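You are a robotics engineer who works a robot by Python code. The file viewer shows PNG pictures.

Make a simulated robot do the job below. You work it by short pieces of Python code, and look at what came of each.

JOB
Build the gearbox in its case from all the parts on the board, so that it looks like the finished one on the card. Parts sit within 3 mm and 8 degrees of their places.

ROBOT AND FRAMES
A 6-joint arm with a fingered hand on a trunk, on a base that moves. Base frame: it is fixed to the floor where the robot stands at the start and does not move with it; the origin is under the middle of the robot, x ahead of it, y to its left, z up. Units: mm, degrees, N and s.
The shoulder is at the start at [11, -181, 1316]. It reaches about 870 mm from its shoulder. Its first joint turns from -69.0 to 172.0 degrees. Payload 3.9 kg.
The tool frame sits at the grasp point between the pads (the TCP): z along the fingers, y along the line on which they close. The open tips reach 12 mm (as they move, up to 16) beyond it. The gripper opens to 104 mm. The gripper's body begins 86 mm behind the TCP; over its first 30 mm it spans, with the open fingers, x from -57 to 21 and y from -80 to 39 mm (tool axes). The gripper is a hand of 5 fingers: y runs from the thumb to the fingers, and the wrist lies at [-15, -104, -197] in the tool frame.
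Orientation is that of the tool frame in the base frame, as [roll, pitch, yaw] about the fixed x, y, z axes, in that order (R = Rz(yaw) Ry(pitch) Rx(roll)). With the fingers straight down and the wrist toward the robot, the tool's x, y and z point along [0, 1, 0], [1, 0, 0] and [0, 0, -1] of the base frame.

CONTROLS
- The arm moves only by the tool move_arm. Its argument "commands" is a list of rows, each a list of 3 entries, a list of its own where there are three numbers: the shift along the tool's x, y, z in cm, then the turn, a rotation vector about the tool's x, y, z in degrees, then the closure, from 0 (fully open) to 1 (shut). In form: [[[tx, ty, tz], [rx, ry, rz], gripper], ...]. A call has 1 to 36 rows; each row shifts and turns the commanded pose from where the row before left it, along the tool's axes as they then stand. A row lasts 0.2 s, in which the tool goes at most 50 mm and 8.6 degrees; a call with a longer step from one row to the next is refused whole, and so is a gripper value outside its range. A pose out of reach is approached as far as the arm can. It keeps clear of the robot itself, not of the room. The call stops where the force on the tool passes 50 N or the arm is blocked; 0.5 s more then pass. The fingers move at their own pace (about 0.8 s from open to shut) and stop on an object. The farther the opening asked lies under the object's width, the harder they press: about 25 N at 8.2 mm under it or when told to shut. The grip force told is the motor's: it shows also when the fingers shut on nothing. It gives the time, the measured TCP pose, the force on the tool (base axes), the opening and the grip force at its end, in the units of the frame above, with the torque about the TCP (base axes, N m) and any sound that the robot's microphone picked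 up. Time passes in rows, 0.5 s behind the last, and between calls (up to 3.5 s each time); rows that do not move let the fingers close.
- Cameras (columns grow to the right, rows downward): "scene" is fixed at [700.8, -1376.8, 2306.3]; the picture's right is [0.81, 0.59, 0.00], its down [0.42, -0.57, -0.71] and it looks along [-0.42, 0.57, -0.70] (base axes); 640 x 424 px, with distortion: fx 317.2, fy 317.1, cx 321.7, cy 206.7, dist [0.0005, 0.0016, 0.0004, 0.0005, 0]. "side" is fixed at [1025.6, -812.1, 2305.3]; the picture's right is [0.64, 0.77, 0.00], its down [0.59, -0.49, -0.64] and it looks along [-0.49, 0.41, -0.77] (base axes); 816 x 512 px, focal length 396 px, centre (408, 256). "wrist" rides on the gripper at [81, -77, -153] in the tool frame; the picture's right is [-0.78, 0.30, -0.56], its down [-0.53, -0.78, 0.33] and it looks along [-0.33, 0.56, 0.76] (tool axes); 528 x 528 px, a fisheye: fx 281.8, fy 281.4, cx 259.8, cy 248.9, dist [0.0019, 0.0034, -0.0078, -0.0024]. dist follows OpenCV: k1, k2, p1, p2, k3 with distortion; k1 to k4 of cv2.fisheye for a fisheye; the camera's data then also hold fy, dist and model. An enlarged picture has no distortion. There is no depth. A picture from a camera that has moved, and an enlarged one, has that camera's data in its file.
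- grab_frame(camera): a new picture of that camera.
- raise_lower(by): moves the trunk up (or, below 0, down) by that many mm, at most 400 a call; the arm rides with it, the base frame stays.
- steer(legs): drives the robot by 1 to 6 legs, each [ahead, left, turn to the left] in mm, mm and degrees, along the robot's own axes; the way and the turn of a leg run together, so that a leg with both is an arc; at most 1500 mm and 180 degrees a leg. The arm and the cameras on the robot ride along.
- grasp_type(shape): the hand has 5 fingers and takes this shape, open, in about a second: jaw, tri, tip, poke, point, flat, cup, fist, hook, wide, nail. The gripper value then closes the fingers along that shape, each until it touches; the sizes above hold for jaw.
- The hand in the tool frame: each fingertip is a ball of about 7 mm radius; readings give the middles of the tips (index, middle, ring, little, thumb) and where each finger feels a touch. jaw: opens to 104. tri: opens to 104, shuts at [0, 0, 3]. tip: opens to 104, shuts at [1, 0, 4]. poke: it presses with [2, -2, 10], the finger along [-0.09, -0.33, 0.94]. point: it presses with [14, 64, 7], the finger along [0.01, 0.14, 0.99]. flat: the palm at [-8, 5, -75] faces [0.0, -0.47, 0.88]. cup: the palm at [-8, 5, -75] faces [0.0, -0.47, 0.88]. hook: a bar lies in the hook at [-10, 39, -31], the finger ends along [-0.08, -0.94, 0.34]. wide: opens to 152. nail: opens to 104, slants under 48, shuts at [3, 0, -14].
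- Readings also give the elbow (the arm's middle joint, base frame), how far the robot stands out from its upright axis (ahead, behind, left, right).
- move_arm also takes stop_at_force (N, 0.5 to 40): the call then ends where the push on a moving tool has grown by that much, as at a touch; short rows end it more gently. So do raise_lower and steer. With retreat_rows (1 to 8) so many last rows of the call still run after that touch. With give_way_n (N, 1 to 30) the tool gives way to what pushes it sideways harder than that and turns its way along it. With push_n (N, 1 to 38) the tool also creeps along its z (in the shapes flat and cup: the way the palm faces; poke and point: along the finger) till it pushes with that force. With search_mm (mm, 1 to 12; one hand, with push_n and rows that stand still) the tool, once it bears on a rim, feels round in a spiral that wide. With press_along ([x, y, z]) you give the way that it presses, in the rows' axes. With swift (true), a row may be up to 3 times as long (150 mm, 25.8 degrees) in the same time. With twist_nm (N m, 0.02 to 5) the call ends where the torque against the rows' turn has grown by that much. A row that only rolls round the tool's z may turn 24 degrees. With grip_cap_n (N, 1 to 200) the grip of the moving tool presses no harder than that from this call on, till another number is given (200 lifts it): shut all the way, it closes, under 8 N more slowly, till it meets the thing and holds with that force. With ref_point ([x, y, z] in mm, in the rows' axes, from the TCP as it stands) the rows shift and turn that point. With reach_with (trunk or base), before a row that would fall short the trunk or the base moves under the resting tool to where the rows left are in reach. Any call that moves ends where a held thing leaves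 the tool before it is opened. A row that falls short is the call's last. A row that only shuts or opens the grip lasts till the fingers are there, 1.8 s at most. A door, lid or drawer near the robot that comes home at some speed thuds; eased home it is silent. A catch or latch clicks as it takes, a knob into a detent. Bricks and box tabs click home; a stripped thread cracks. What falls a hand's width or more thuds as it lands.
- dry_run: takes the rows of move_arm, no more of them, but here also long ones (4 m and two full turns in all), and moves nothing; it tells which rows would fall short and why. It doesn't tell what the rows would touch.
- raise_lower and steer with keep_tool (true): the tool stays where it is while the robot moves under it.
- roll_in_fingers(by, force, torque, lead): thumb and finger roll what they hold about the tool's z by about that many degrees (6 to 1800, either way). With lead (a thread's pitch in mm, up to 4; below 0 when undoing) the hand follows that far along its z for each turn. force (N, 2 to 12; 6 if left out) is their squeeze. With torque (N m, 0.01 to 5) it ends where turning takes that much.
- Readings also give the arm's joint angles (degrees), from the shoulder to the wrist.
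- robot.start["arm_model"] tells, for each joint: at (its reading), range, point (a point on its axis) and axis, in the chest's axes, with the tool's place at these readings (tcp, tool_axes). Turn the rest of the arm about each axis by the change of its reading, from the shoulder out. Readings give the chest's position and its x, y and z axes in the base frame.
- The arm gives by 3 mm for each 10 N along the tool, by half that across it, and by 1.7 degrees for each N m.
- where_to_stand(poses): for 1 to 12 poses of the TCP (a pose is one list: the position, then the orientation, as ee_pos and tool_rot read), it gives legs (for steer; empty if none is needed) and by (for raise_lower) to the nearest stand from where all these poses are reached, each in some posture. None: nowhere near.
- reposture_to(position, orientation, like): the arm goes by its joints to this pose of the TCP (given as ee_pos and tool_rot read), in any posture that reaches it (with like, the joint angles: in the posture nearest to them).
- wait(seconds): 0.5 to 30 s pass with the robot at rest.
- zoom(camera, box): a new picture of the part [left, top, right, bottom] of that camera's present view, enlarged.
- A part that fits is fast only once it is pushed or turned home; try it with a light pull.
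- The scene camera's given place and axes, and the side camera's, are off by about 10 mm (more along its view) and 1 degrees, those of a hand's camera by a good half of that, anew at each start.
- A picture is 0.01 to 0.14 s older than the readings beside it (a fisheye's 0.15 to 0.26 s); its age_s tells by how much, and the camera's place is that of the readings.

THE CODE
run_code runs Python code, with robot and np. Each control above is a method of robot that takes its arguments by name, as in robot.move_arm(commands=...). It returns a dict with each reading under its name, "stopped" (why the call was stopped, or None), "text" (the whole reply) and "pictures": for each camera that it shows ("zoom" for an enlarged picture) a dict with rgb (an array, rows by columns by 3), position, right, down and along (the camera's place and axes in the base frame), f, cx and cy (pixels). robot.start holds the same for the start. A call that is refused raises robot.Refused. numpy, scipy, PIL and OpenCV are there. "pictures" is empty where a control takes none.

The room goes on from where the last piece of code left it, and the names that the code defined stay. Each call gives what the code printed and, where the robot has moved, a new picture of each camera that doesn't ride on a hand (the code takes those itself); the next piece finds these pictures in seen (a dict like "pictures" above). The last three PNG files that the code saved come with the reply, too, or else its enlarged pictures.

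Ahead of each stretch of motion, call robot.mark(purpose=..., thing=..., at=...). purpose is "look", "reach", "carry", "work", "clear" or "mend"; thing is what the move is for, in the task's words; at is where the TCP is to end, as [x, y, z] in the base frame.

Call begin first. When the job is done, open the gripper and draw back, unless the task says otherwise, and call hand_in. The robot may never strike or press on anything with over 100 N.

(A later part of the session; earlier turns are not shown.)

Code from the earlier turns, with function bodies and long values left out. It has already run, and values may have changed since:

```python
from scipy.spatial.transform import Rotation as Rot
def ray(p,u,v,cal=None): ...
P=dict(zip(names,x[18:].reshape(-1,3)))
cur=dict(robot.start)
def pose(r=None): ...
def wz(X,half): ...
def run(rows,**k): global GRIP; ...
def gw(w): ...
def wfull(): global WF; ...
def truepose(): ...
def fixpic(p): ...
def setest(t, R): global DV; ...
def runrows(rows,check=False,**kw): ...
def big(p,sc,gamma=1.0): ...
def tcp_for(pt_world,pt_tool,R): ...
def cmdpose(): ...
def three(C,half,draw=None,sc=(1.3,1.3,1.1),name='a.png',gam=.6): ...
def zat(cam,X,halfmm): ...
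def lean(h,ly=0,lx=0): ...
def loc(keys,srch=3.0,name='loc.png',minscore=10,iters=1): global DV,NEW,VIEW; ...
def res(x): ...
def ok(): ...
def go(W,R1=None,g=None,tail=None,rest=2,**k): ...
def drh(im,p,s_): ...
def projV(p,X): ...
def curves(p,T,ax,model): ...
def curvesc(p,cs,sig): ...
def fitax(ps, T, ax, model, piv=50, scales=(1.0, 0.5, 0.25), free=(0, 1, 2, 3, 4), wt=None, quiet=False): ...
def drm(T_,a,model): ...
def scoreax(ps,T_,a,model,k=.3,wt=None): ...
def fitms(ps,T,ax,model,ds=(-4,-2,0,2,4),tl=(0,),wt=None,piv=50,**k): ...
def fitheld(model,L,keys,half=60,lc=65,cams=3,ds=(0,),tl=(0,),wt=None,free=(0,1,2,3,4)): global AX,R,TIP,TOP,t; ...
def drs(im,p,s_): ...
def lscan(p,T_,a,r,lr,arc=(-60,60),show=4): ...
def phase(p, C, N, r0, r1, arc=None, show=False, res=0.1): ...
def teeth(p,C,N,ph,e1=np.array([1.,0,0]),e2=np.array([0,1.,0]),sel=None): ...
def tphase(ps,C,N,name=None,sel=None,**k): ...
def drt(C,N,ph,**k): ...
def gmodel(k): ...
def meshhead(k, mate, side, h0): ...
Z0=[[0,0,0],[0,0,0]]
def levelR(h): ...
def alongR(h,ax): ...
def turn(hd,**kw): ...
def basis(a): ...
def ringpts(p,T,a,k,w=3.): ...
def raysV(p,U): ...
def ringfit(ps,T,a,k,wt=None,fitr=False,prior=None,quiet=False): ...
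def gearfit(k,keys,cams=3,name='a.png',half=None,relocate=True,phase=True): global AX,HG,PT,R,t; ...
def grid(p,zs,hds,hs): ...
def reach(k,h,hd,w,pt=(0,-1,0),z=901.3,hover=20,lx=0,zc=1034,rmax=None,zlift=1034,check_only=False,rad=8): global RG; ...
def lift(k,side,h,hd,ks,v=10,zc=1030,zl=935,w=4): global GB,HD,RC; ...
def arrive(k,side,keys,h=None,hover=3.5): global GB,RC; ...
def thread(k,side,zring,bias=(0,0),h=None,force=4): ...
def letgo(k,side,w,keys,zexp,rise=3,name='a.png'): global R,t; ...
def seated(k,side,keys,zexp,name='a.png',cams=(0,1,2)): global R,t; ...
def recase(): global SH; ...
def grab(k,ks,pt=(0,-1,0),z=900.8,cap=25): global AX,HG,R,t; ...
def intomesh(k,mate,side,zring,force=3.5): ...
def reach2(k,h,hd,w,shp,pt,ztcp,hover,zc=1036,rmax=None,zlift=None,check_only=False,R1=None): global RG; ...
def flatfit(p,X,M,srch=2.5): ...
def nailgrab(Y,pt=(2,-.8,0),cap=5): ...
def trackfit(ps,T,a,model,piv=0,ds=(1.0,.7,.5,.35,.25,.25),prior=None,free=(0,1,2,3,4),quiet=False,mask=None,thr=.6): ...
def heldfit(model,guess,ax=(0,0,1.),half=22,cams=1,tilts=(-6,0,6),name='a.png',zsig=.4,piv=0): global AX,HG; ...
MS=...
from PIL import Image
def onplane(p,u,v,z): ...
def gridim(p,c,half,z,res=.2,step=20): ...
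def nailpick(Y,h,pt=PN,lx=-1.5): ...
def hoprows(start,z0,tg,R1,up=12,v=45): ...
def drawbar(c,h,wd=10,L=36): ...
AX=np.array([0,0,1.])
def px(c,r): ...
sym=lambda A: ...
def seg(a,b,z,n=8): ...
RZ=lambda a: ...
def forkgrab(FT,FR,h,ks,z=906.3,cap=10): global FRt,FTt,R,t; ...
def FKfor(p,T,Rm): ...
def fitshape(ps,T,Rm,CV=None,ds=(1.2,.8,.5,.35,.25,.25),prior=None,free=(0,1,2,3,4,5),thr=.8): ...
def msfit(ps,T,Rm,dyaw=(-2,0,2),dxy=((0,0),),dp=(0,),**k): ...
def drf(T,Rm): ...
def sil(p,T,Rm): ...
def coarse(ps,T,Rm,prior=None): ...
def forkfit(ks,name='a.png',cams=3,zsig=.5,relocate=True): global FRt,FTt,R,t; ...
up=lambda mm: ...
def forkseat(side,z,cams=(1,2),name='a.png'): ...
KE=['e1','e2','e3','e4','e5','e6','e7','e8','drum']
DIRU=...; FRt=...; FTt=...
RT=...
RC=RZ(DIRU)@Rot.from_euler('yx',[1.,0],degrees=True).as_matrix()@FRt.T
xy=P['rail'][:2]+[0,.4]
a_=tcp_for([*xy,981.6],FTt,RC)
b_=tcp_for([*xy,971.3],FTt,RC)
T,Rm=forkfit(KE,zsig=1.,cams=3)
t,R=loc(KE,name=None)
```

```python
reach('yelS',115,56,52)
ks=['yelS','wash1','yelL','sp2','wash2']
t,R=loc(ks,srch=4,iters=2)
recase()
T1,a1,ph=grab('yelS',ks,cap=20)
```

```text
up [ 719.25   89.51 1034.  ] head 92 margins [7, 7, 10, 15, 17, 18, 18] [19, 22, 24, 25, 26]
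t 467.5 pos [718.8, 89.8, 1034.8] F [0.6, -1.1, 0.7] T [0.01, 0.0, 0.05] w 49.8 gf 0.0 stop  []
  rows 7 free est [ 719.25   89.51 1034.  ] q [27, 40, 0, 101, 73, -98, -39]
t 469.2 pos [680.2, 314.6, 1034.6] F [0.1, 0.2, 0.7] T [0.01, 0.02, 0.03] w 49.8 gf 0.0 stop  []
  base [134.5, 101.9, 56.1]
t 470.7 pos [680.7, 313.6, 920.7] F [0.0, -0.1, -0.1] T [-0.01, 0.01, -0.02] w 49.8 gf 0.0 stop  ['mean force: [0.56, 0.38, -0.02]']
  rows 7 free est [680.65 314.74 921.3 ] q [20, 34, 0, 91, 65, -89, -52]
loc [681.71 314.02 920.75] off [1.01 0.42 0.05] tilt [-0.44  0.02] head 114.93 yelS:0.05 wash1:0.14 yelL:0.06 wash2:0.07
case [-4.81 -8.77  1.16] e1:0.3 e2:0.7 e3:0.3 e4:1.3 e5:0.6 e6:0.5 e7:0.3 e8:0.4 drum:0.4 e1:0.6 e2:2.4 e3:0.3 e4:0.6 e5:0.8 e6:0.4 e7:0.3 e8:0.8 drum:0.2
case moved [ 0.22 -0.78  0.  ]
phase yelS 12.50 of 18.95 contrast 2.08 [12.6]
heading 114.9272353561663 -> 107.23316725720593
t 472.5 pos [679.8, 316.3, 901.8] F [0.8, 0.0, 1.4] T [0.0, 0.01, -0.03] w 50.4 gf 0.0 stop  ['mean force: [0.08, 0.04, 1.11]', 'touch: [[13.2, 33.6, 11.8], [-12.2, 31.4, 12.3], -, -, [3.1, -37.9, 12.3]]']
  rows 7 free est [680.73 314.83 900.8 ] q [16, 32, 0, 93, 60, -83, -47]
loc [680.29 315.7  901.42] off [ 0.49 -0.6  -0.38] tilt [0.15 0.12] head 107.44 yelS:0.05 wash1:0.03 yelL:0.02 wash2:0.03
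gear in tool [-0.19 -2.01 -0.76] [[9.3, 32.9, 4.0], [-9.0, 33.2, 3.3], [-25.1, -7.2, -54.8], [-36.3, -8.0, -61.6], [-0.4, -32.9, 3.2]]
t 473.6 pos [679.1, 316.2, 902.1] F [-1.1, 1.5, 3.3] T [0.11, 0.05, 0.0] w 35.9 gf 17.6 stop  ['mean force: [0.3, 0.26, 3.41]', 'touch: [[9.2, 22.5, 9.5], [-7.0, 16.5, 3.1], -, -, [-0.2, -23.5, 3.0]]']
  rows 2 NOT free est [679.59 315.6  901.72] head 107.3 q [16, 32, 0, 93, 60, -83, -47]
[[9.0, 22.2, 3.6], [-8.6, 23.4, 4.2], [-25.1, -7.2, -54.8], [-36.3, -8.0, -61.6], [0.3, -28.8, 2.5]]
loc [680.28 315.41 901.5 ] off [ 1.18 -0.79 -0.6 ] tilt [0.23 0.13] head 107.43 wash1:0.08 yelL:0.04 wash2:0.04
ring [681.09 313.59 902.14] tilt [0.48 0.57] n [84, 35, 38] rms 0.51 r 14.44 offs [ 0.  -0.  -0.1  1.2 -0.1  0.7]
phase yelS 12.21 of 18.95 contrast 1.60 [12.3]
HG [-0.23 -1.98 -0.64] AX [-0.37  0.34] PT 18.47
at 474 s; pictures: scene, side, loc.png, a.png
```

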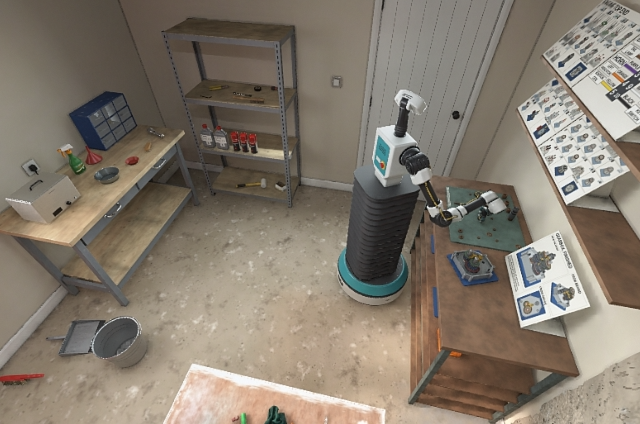

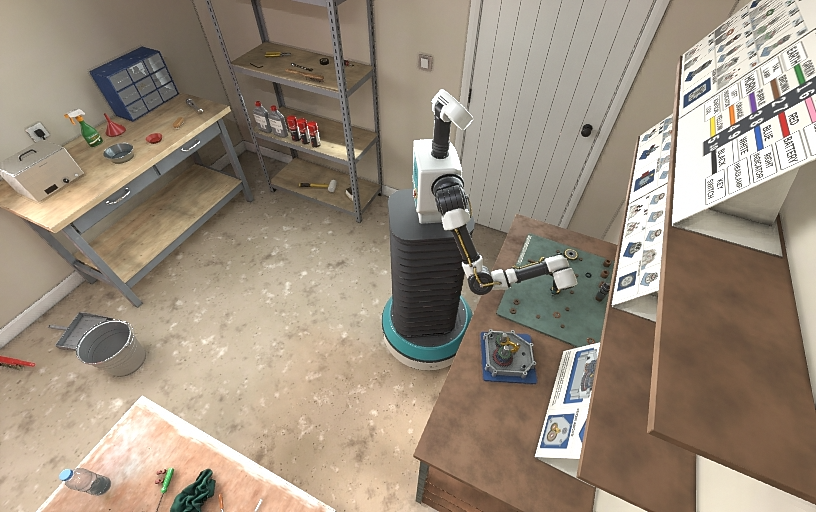

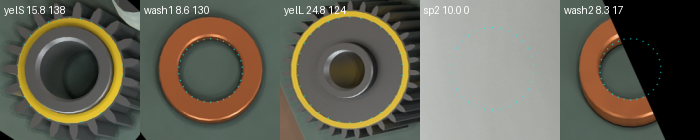

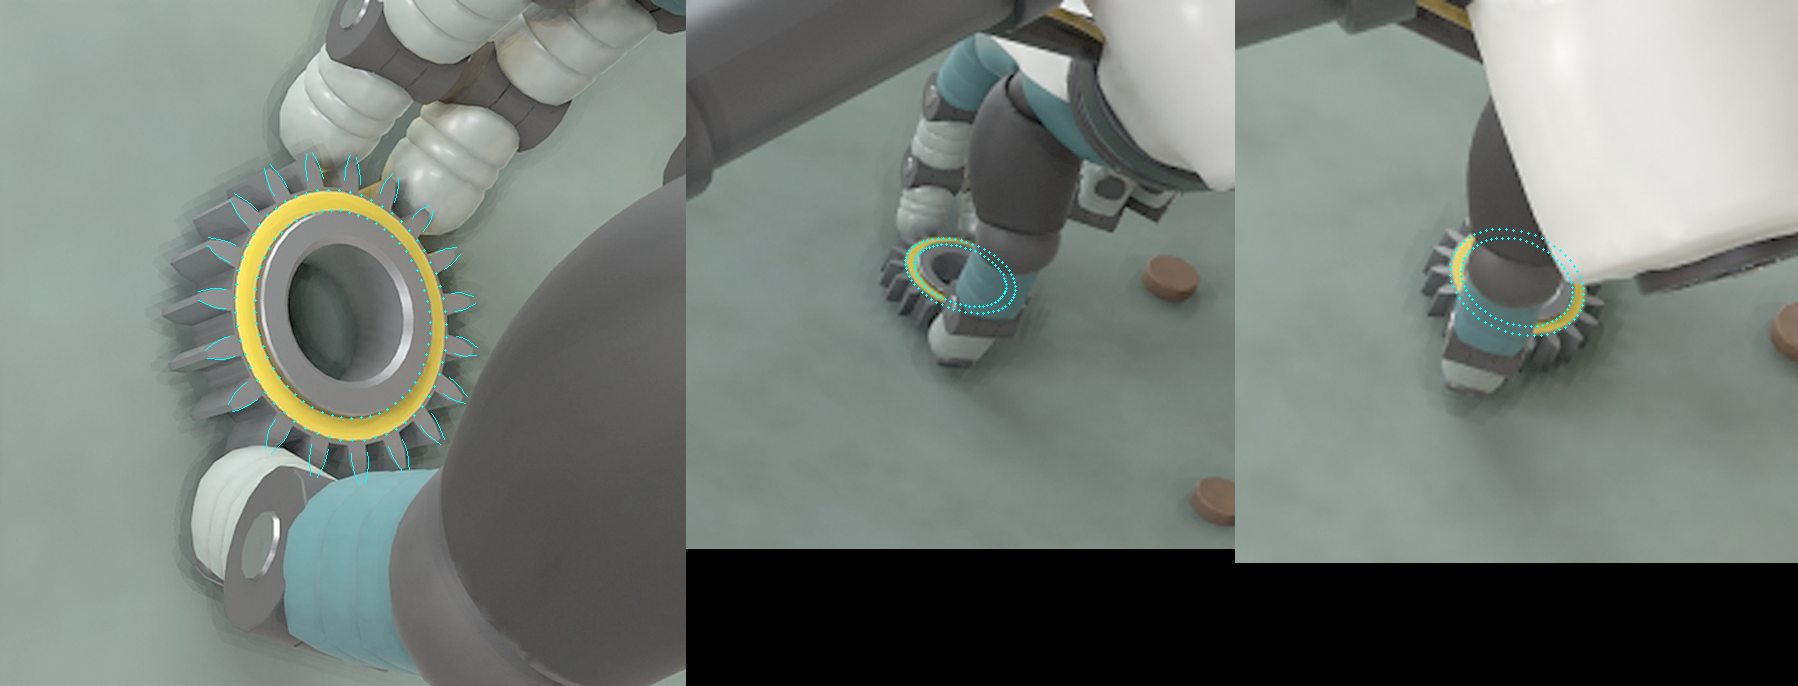

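```python
ks2=['wash1','yelL','sp2','wash2']
lift('yelS','bL',76,22.5,ks2,v=12,zc=1028)
if np.abs(np.degrees(AX[:2])).max()<6: T1,a1,ph=arrive('yelS','bL',KE,h=76)
```

```text
[ 718.39  272.92 1028.  ] [31, 29, 28, 26, 23, 22] [22, 23, 24]
t 476.8 pos [719.8, 273.0, 1026.4] F [-0.4, 0.3, -0.7] T [-0.01, 0.01, -0.01] w 30.6 gf 19.8 stop  ['mean force: [0.2, -0.49, -0.46]', 'touch: [[8.4, 17.4, 3.9], [-8.8, 19.8, 3.3], -, -, [-0.9, -21.1, 3.0]]']
  rows 15 free est [ 718.39  272.92 1028.  ] q [22, 50, 0, 98, 79, -90, -40]
loc [ 719.29  273.23 1027.32] off [-0.51  0.23  0.92] tilt [-0.29 -0.29] head 109.39 wash1:0.04 yelL:0.02 wash2:0.02
ring [ 721.87  273.2  1028.15] tilt [-0.09 -0.09] n [83, 31, 44] rms 0.27 r 14.44 offs [-0.  -0.   0.1  0.1  0.2  0. ]
phase yelS 10.65 of 18.95 contrast 1.54 [10.7]
HG [-2.41 -0.89 -0.85] AX [-0.25  0.12] PT 14.94
slip [-2.18  1.09 -0.21]
t 478.7 pos [715.3, -78.1, 1027.4] F [0.0, 0.2, -0.9] T [-0.02, -0.01, 0.0] w 29.4 gf 19.8 stop  ['touch: [[8.4, 17.5, 3.6], [-8.7, 18.9, 4.0], -, -, [-0.9, -21.5, 3.8]]']
  base [134.3, 103.4, 22.6]
t 479.8 pos [714.0, -79.9, 1023.0] F [-0.3, -0.2, -0.7] T [0.02, 0.0, 0.02] w 29.4 gf 20.2 stop  ['mean force: [0.07, 0.12, -0.47]', 'touch: [[7.8, 17.1, 4.1], [-8.8, 19.1, 4.3], -, -, [-1.1, -21.0, 3.0]]']
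  rows 5 free est [ 713.09  -79.3  1023.16] q [21, 51, 0, 99, 80, -89, -40]
loc [ 713.44  -79.83 1023.05] off [-0.56  0.07  0.05] tilt [-0.56 -0.09] head 75.98 e1:0.14 e2:0.09 e6:0.04 e7:0.02 e8:0.13
loc [ 713.43  -79.83 1023.06] off [-0.57  0.07  0.06] tilt [-0.56 -0.09] head 75.98 e1:0.13 e2:0.09 e6:0.04 e7:0.01 e8:0.13
ring [ 715.85  -81.56 1023.69] tilt [-0.47  0.18] n [76, 32, 44] rms 0.40 r 14.44 offs [-0.  -0.   0.3  0.   0.5  0.2]
phase yelS 14.03 of 18.95 contrast 1.38 [13.9]
HG [-2.76 -1.1  -0.65] AX [-0.02  0.28] PT 13.84
slip [-0.34 -0.21  0.2 ] bore off [ 0.53 -0.78  3.19]
at 480 s; pictures: scene, side, loc.png, a.png
```

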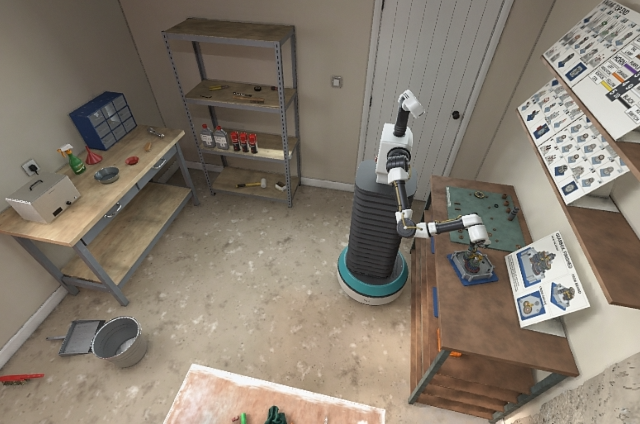

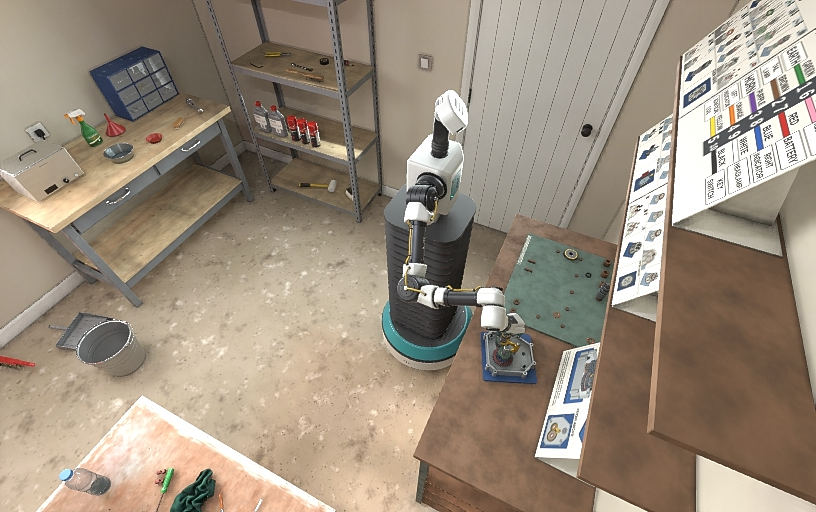

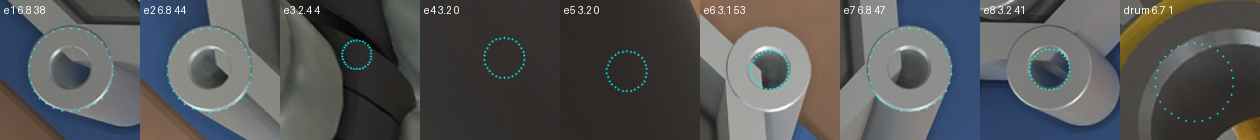

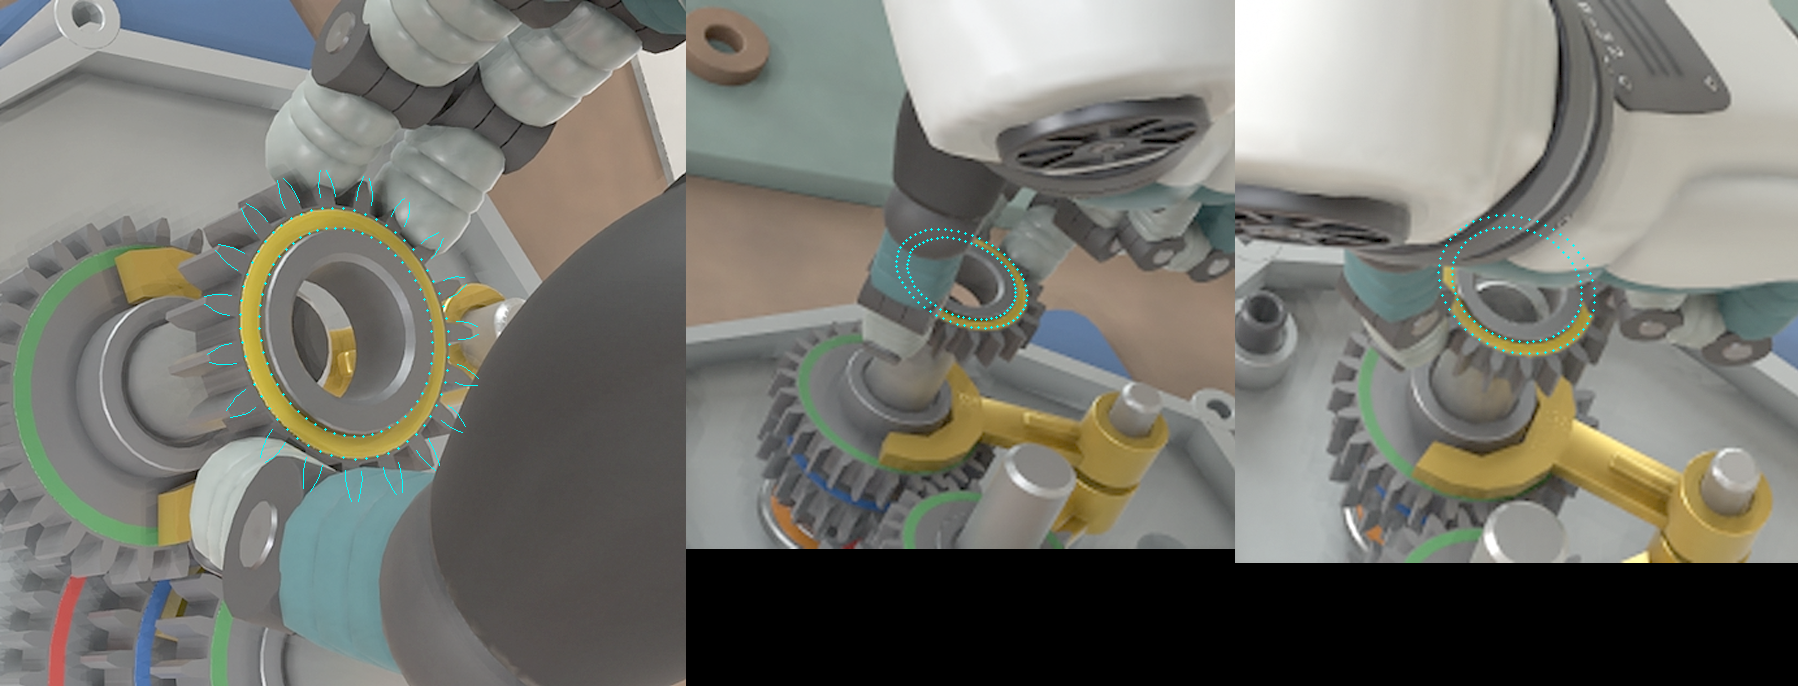

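```python
thread('yelS','bL',992,bias=(0,0),h=76); ok()
T1,a1,ph=gearfit('yelS',KE,name='b.png'); print(T1-P['bL'])
if T1[2]<994.5: letgo('yelS','bL',48,KE,990.6)
print('sp2'); grid(P['sp2'],[883,930,1030],[60,63,66,69,72],[85,95,100,105,110,115])
print('barA'); grid(P['barA'],[888,930],[60,63,66,69,72],[85,95,100,105,110,115])
print('bR'); grid(P['bR'],[988,1020],[15,18,21,24],[20,40,50,60,70,80])
```

```text
t 481.9 pos [712.9, -79.2, 991.8] F [-1.1, -0.6, -2.0] T [0.0, -0.02, -0.01] w 29.3 gf 19.5 stop  ['mean force: [0.01, 0.06, -1.14]', 'touch: [[7.2, 16.8, 3.3], [-9.4, 18.9, 3.9], -, -, [-0.7, -21.3, 2.4]]']
  rows 9 free est [712.81 -79.01 991.35] q [18, 49, 0, 97, 77, -86, -43]
loc [712.72 -79.08 991.98] off [-0.18  0.12  0.18] tilt [ 0.11 -0.12] head 75.97 e1:0.20 e2:0.04 e6:0.09 e7:0.08 e8:0.10
ring [715.32 -80.69 992.25] tilt [0.37 0.11] n [75, 19, 45] rms 0.52 r 14.44 offs [-0.   0.   0.6 -0.7  0.7 -0.4]
phase yelS 13.64 of 18.95 contrast 1.31 [13.6]
HG [-2.91 -0.93 -0.26] AX [-0.2   0.29] PT 13.45
[ 0.1   0.06 73.54]
t 484.1 pos [711.8, -79.6, 993.9] F [1.0, 0.4, 0.1] T [-0.02, -0.01, -0.03] w 48.2 gf 0.0 stop  ['mean force: [0.19, -0.15, -0.05]']
  rows 4 free est [712.72 -79.08 994.98] head 76.0 q [18, 49, 0, 98, 77, -86, -43]
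loc [712.47 -78.57 994.79] off [0.67 1.03 0.89] tilt [ 0.2  -0.14] head 75.97 e1:0.15 e2:0.09 e6:0.03 e7:0.02 e8:0.13
ring [714.88 -80.48 990.99] tilt [0.57 0.3 ] n [76, 26, 58] rms 0.50 r 14.44 offs [-0.   0.   0.5 -0.9  0.7 -0.6]
phase yelS 14.38 of 18.95 contrast 1.65 [14.5]
yelS off [-0.34  0.27  0.39]
sp2
        85   95  100  105  110  115
  60    28   26   23   12    .    .
  63    28   26   25   23   12    .
  66    29   26   25   23   22   11
  69    30   28   26   24   22   20
  72    32   30   28   26   24   22
barA
        85   95  100  105  110  115
  60   -11   -3    0    3    6    8
  63    -1    7   11   14   17   20
  66     8   16   17   17   19   20
  69    13   14   15   16   17   18
  72    11   12   13   14   15   16
bR
        20   40   50   60   70   80
  15    28   28   25   21   16   11
  18    31   31   29   25   20   13
  21    27   22   22   23   24   17
  24    16   12   13   15   18   21
at 484 s; pictures: scene, side, b.png, a.png
```

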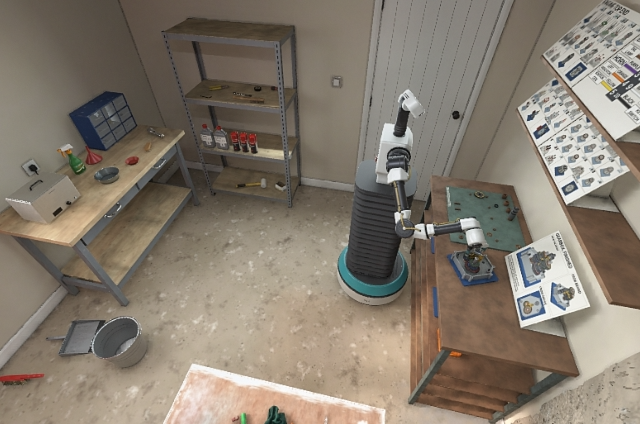

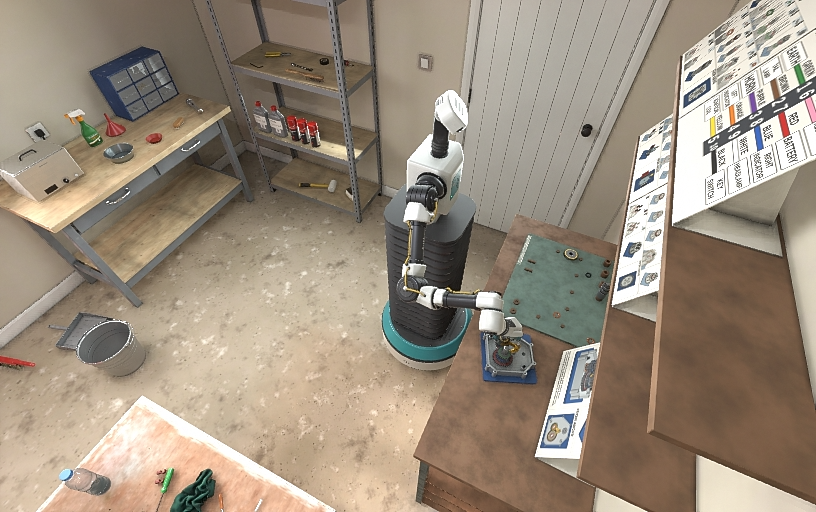

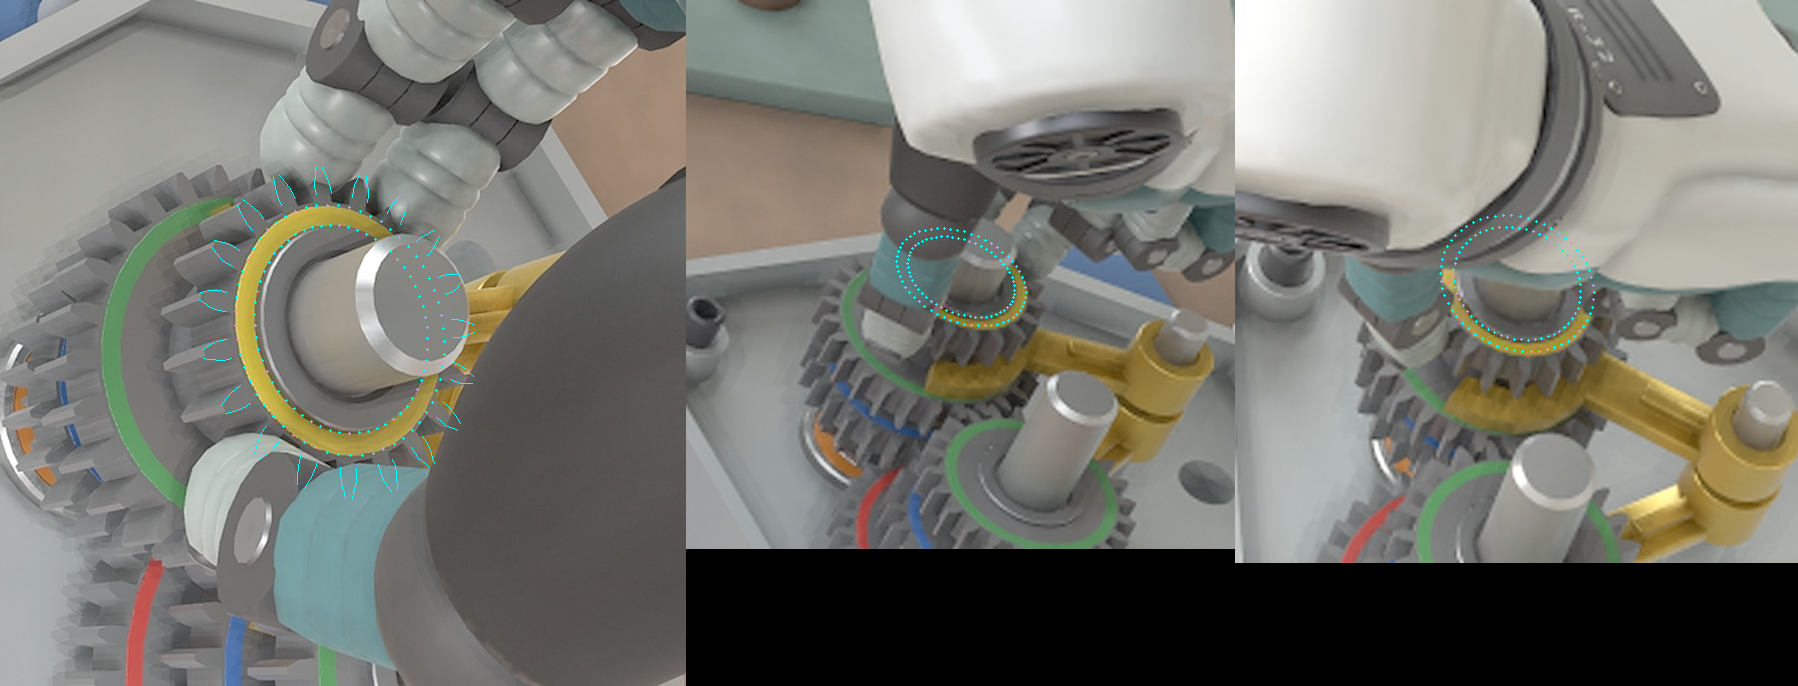

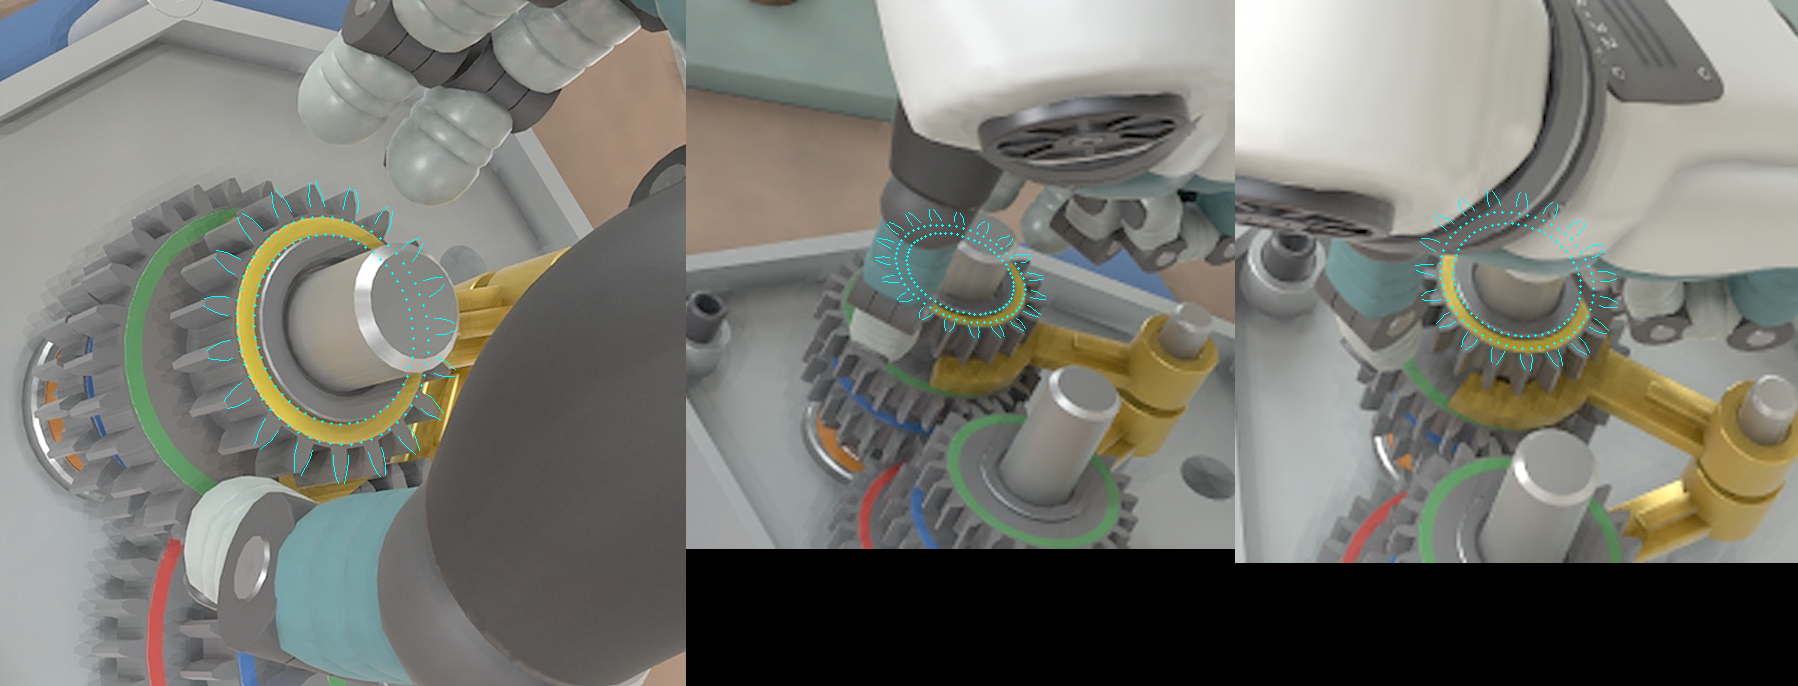

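```python
t,R=truepose(); C=t+R@np.array([-35,15,-35.])
pk=[zat('scene',C,40),zat('side',C,40)]
ims=[big(p,1.5,.7) for p in pk]; Image.fromarray(ims[0]).save('a.png'); Image.fromarray(ims[1]).save('b.png'); print([i.shape for i in ims])
```

```text
[(633, 960, 3), (768, 1224, 3)]
at 484 s; pictures: a.png, b.png
```

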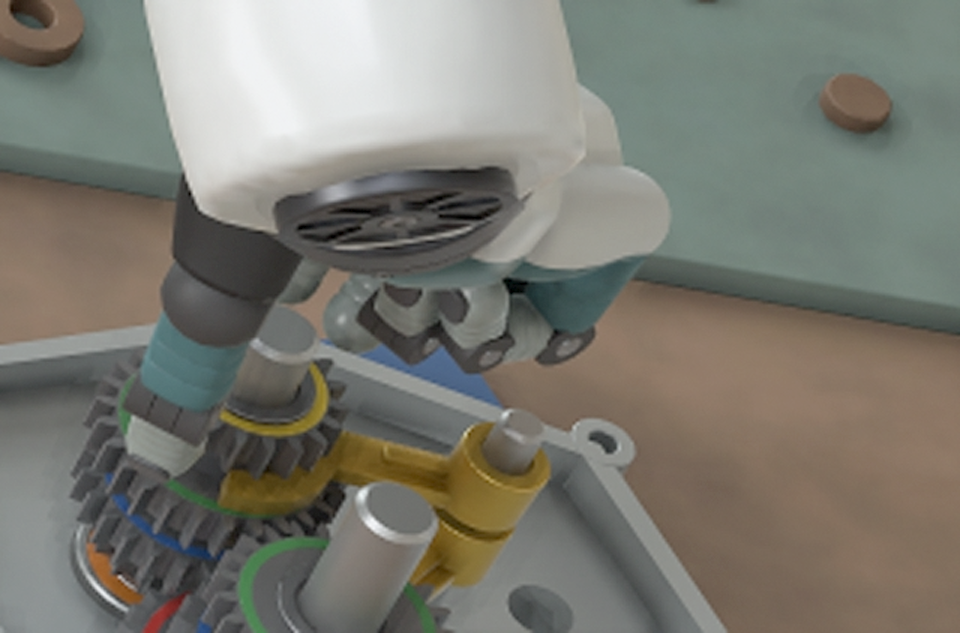

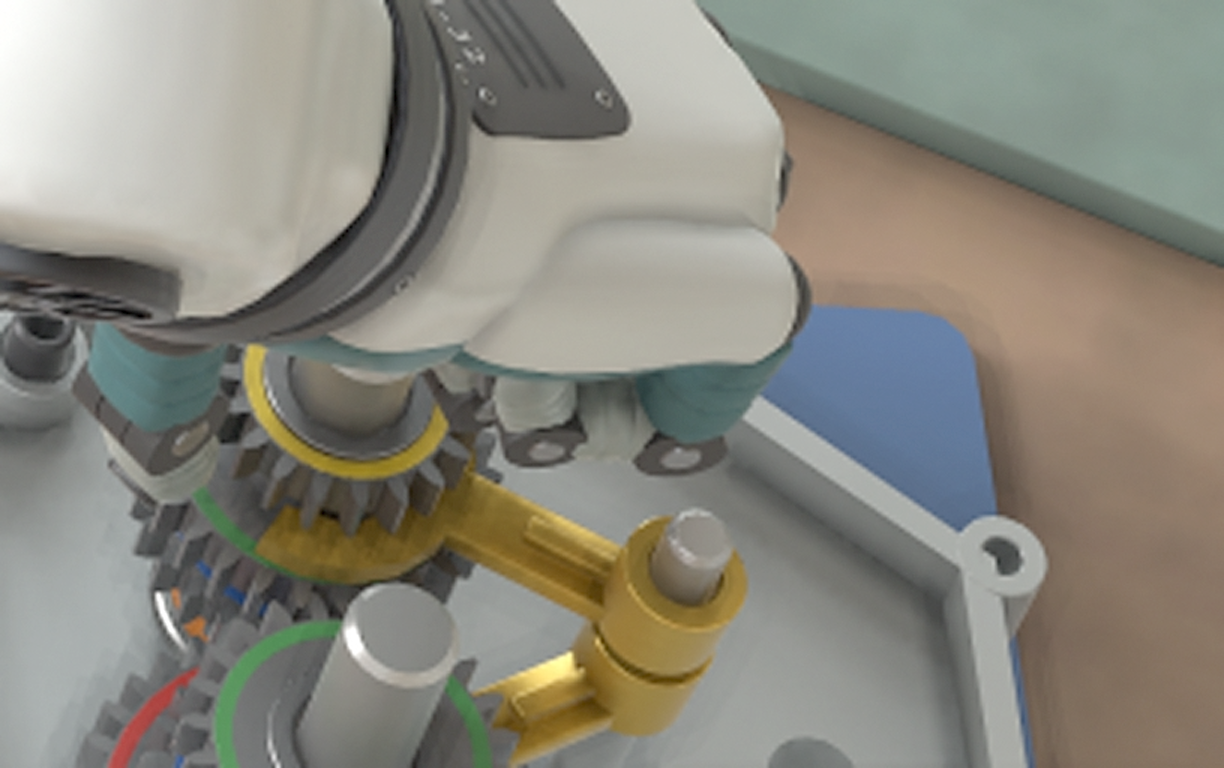

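```python
def tri2(uvs):
    O=[];D=[]
    for p,(u,v) in zip(pk,uvs):
        o,d=ray(p,(u+.5)/1.5-.5,(v+.5)/1.5-.5); O.append(o); D.append(d/np.linalg.norm(d))
    A=sum(np.eye(3)-np.outer(d,d) for d in D); b=sum((np.eye(3)-np.outer(d,d))@o for o,d in zip(O,D)); X=np.linalg.solve(A,b)
    return (X-t)@R,[np.linalg.norm(np.cross(X-o,d)) for o,d in zip(O,D)]
print('PIP',tri2([(568,347),(681,458)])); print('DIP',tri2([(490,357),(546,452)]))
reach2('sp2',108,68,36,'nail',(2.6,-.9),883,16,zc=1032,rmax=690,check_only=True)
```

```text
PIP (array([-52.82,  11.8 , -45.26]), [np.float64(0.03056454248260837), np.float64(0.030564542482715642)])
DIP (array([-44.34,  -6.9 , -48.09]), [np.float64(0.06647082022630085), np.float64(0.06647082022648942)])
  up [ 810.31  -34.83 1032.  ] margins [21, 24, 21, 21, 22, 22] [23, 26, 30, 34, 37, 33, 30]
at 484 s; pictures: scene, side
```

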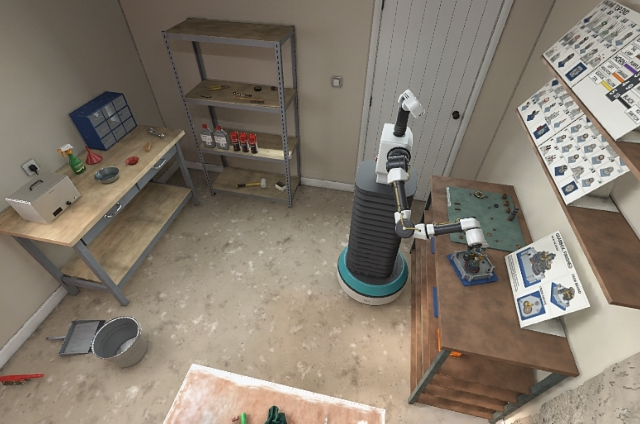

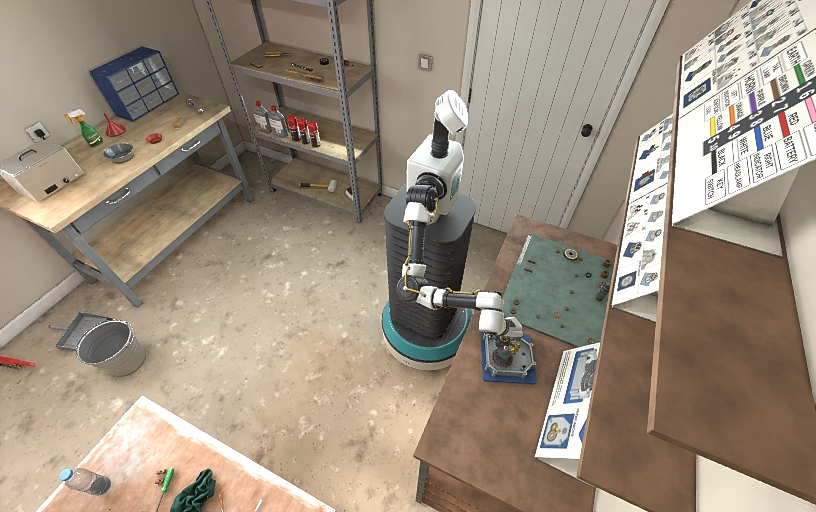

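```python
reach2('sp2',101,67,36,'nail',(2.6,-.9),883,16,zc=1032,rmax=690)
ks=['yelL','wash1','wash2','sp2']
t,R=loc(ks,srch=4,iters=2,name=None)
p=fixpic(wz(P['sp2'],20)); X=flatfit(p,[*P['sp2'][:2],897.4],MS); print((X-t)@R,cur['fingertips'])
three(X+[20,0,20],75,drm(X,np.array([0,0,-1.]),MS),name='b.png')
nailpick(X,101,pt=(2.6,-.9),lx=-2.5)
t,R=loc(ks,name=None); p=fixpic(wz(P['sp2'],20)); X=flatfit(p,X,MS,srch=1.5); e=(X-t)@R; print('spacer in tool',e,cur['fingertips'])
three(X,30,drm(X,np.array([0,0,-1.]),MS))
```

```text
up [ 812.56  -23.33 1032.  ] margins [21, 23, 21, 22, 23, 24] [25, 29, 33, 37, 40, 38, 36]
t 486.2 pos [811.5, -23.3, 1031.8] F [0.7, 0.2, 0.3] T [-0.01, 0.02, 0.03] w 47.4 gf 0.1 stop  []
  rows 7 free est [ 812.56  -23.33 1032.  ] q [41, 30, 0, 80, 49, -92, -33]
shape nail [0.1, -0.9, 0.0]
t 489.7 pos [706.8, 489.4, 1032.5] F [0.6, 0.0, 0.9] T [-0.01, 0.01, 0.01] w 96.4 gf 0.2 stop  []
  base [135.9, 102.8, 67.4]
t 491.8 pos [726.4, 497.9, 899.7] F [0.0, -0.5, -0.4] T [0.0, 0.02, 0.0] w 35.5 gf 0.0 stop  ['mean force: [0.12, -0.04, 0.04]']
  rows 10 free est [726.48 498.58 899.  ] q [41, 25, 0, 56, 47, -74, -49]
loc [726.96 498.7  896.6 ] off [ 0.56  0.8  -3.1 ] tilt [-0.31 -0.07] head 100.65 yelL:0.06 sp2:0.08
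fit top [723.06 496.39 897.4 ] tilt [0. 0.] score 16.6
[ 4.27 -1.55 -0.78] [[2.1, 25.1, -13.7], [-9.5, -4.2, -47.2], [-25.5, -6.7, -55.5], [-36.7, -8.6, -61.8], [1.3, -25.7, -15.6]]
t 493.1 pos [723.9, 498.9, 883.6] F [-0.5, 0.1, 1.1] T [-0.04, 0.01, -0.04] w 36.2 gf 0.0 stop  ['touch: [-, -, -, -, [-0.2, -26.5, -7.0]]']
  rows 4 free est [725.34 498.28 881.  ] q [40, 26, 0, 55, 50, -71, -52]
loc [725.54 499.59 882.84] off [ 1.64  0.69 -0.76] tilt [-0.67  2.49] head 101.15 yelL:0.05 sp2:0.06
fit top [722.94 496.21 897.4 ] tilt [0. 0.] score 17.3
spacer in tool [  3.25  -2.16 -14.66] [[2.1, 25.1, -13.7], [-9.5, -4.2, -47.2], [-25.5, -6.7, -55.5], [-36.7, -8.6, -61.8], [1.8, -25.7, -15.5]]
at 493 s; pictures: scene, side, b.png, a.png
```

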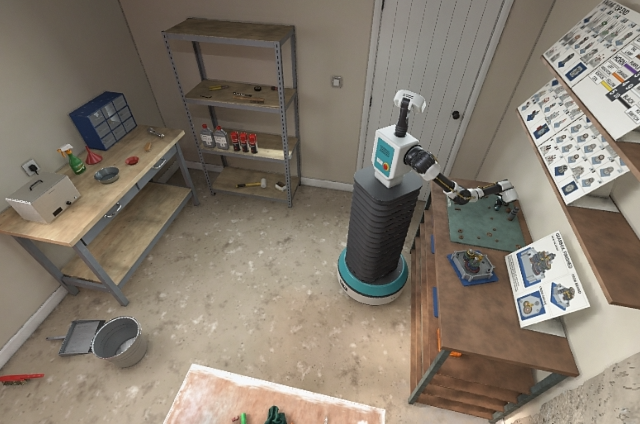

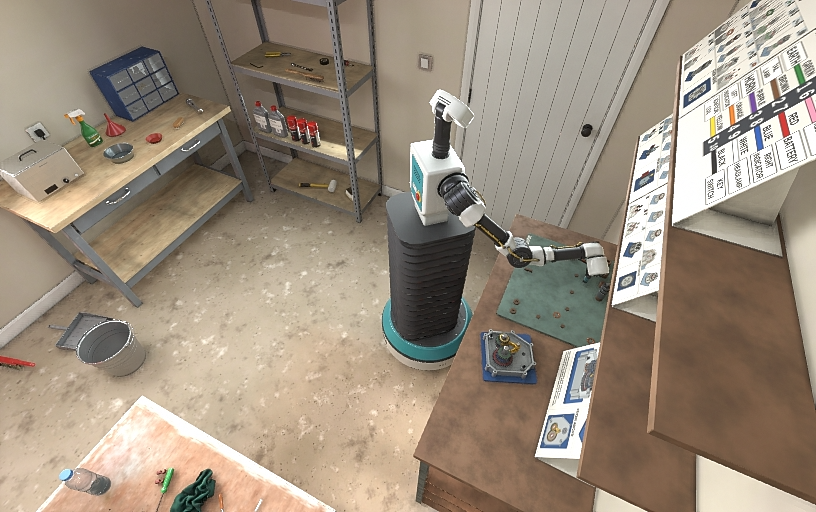

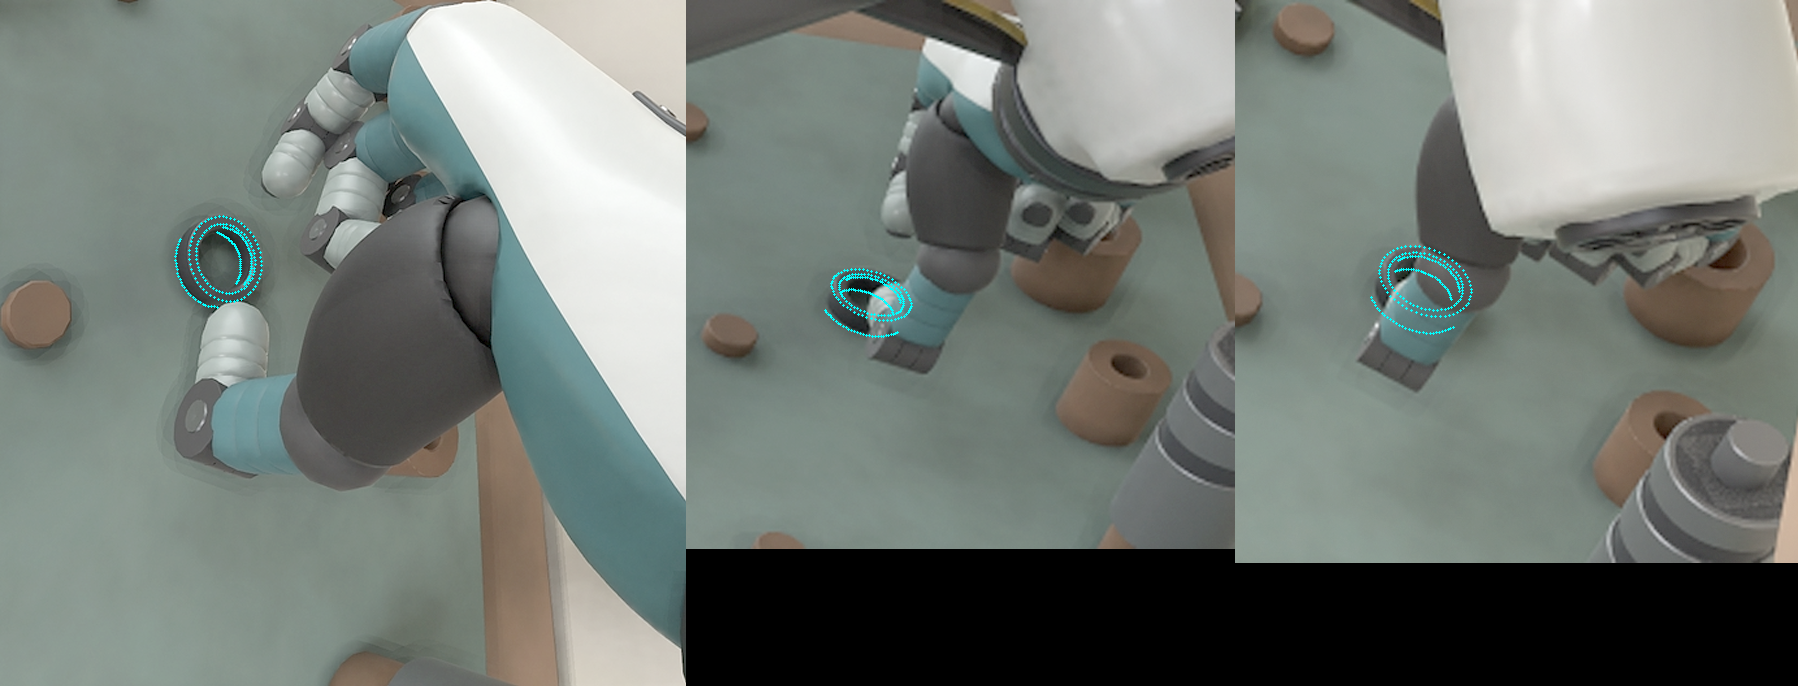

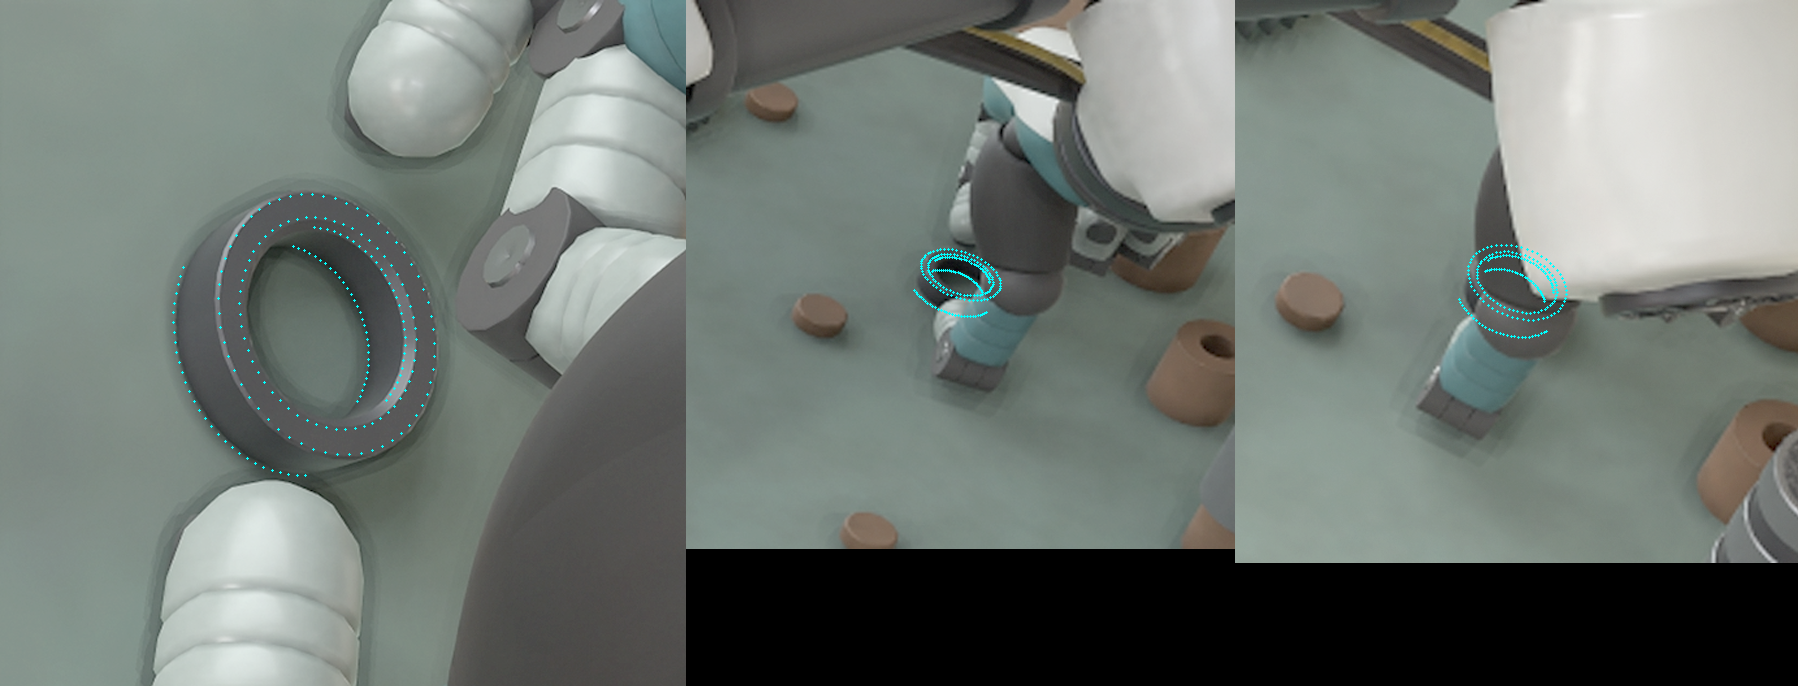

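```python
RB=lean(105,0,-2); tg=tcp_for(P['barA']+[0,0,7],[2.5,-1.0,-13],RB); tg[2]=892.6
def hop2(start,z0,tg,R1):
    t,R=start; d=tg-t; L=np.linalg.norm(d[:2]); u=np.array([d[0],d[1],0])/L
    s=[4,43,92,141,190,L-21,L-3,L]; z=[z0+9,z0+15,z0+15,z0+15,z0+15,z0+15,z0+13.5,tg[2]]
    rv=Rot.from_matrix(R.T@R1).as_rotvec(); rows=[]; pp,RR=t,R
    for a,b in zip(s,z):
        p=t+u*a; p[2]=b; Rn=R@Rot.from_rotvec(rv*min(1,a/(L-21))).as_matrix()
        rows.append([(RR.T@(p-pp)/10).tolist(),np.degrees(Rot.from_matrix(RR.T@Rn).as_rotvec()).tolist(),1.0]); pp,RR=p,Rn
    return rows
rows=hop2(cmdpose(),884,tg,RB); print(np.round([np.linalg.norm(r[0]) for r in rows],2)); dr=robot.dry_run(commands=rows)['text']; print(dr[:60])
assert 'every row is in reach' in dr
robot.mark(purpose='carry',thing='black spacer',at=np.round(tg,1).tolist())
runrows([Z0+[1.0]]*2,grip_cap_n=4,push_n=3); ok(); print(cur['fingertips'])
rows=hop2(cmdpose(),884,tg,RB)
if 17<cur['gripper_width']<23:
    run(rows); setest(*pose()); print(cur['fingertips'])
    wfull(); t,R=truepose()
    T1,a1=heldfit(MS,[2.5,-.9,-12.7],half=22); print(T1)
```

```text
[1.06 3.95 4.9  4.9  4.9  3.72 1.81 0.57]
every row is in reach
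fingertips at the last pose, as now be
t 494.9 pos [726.5, 499.0, 883.7] F [1.3, -0.2, 3.9] T [-0.02, -0.01, 0.02] w 19.9 gf 4.4 stop  ['mean force: [0.25, -0.71, 3.26]', 'touch: [[3.2, 11.2, -11.7], -, -, -, [1.2, -14.2, -10.2]]']
  rows 2 NOT free est [728.15 499.69 882.94] head 101.0 q [40, 26, 0, 55, 50, -71, -52]
[[2.9, 16.6, -13.4], [-9.5, -3.0, -53.6], [-25.3, -5.9, -62.1], [-35.7, -6.8, -65.7], [2.9, -19.4, -15.3]]
t 497.0 pos [514.9, 363.5, 894.9] F [1.3, 1.0, 4.9] T [0.0, 0.03, 0.0] w 18.5 gf 3.9 stop  ['touch: [[2.5, 11.3, -7.7], -, -, -, [2.5, -13.5, -8.4]]']
[[2.9, 16.2, -14.0], [-8.9, -2.9, -55.2], [-25.1, -4.6, -61.6], [-37.6, -7.4, -67.9], [2.9, -19.4, -15.3]]
  in tool [ 0.1   2.87 -8.11] [-0.94 -0.54] 12.0
  in tool [ 0.05  2.97 -7.93] [-1.1  -0.53] 12.0
  in tool [ 0.13  2.81 -8.17] [-0.94 -0.44] 11.9
[514.11 365.95 903.11]
at 497 s; pictures: scene, side, a.png
```

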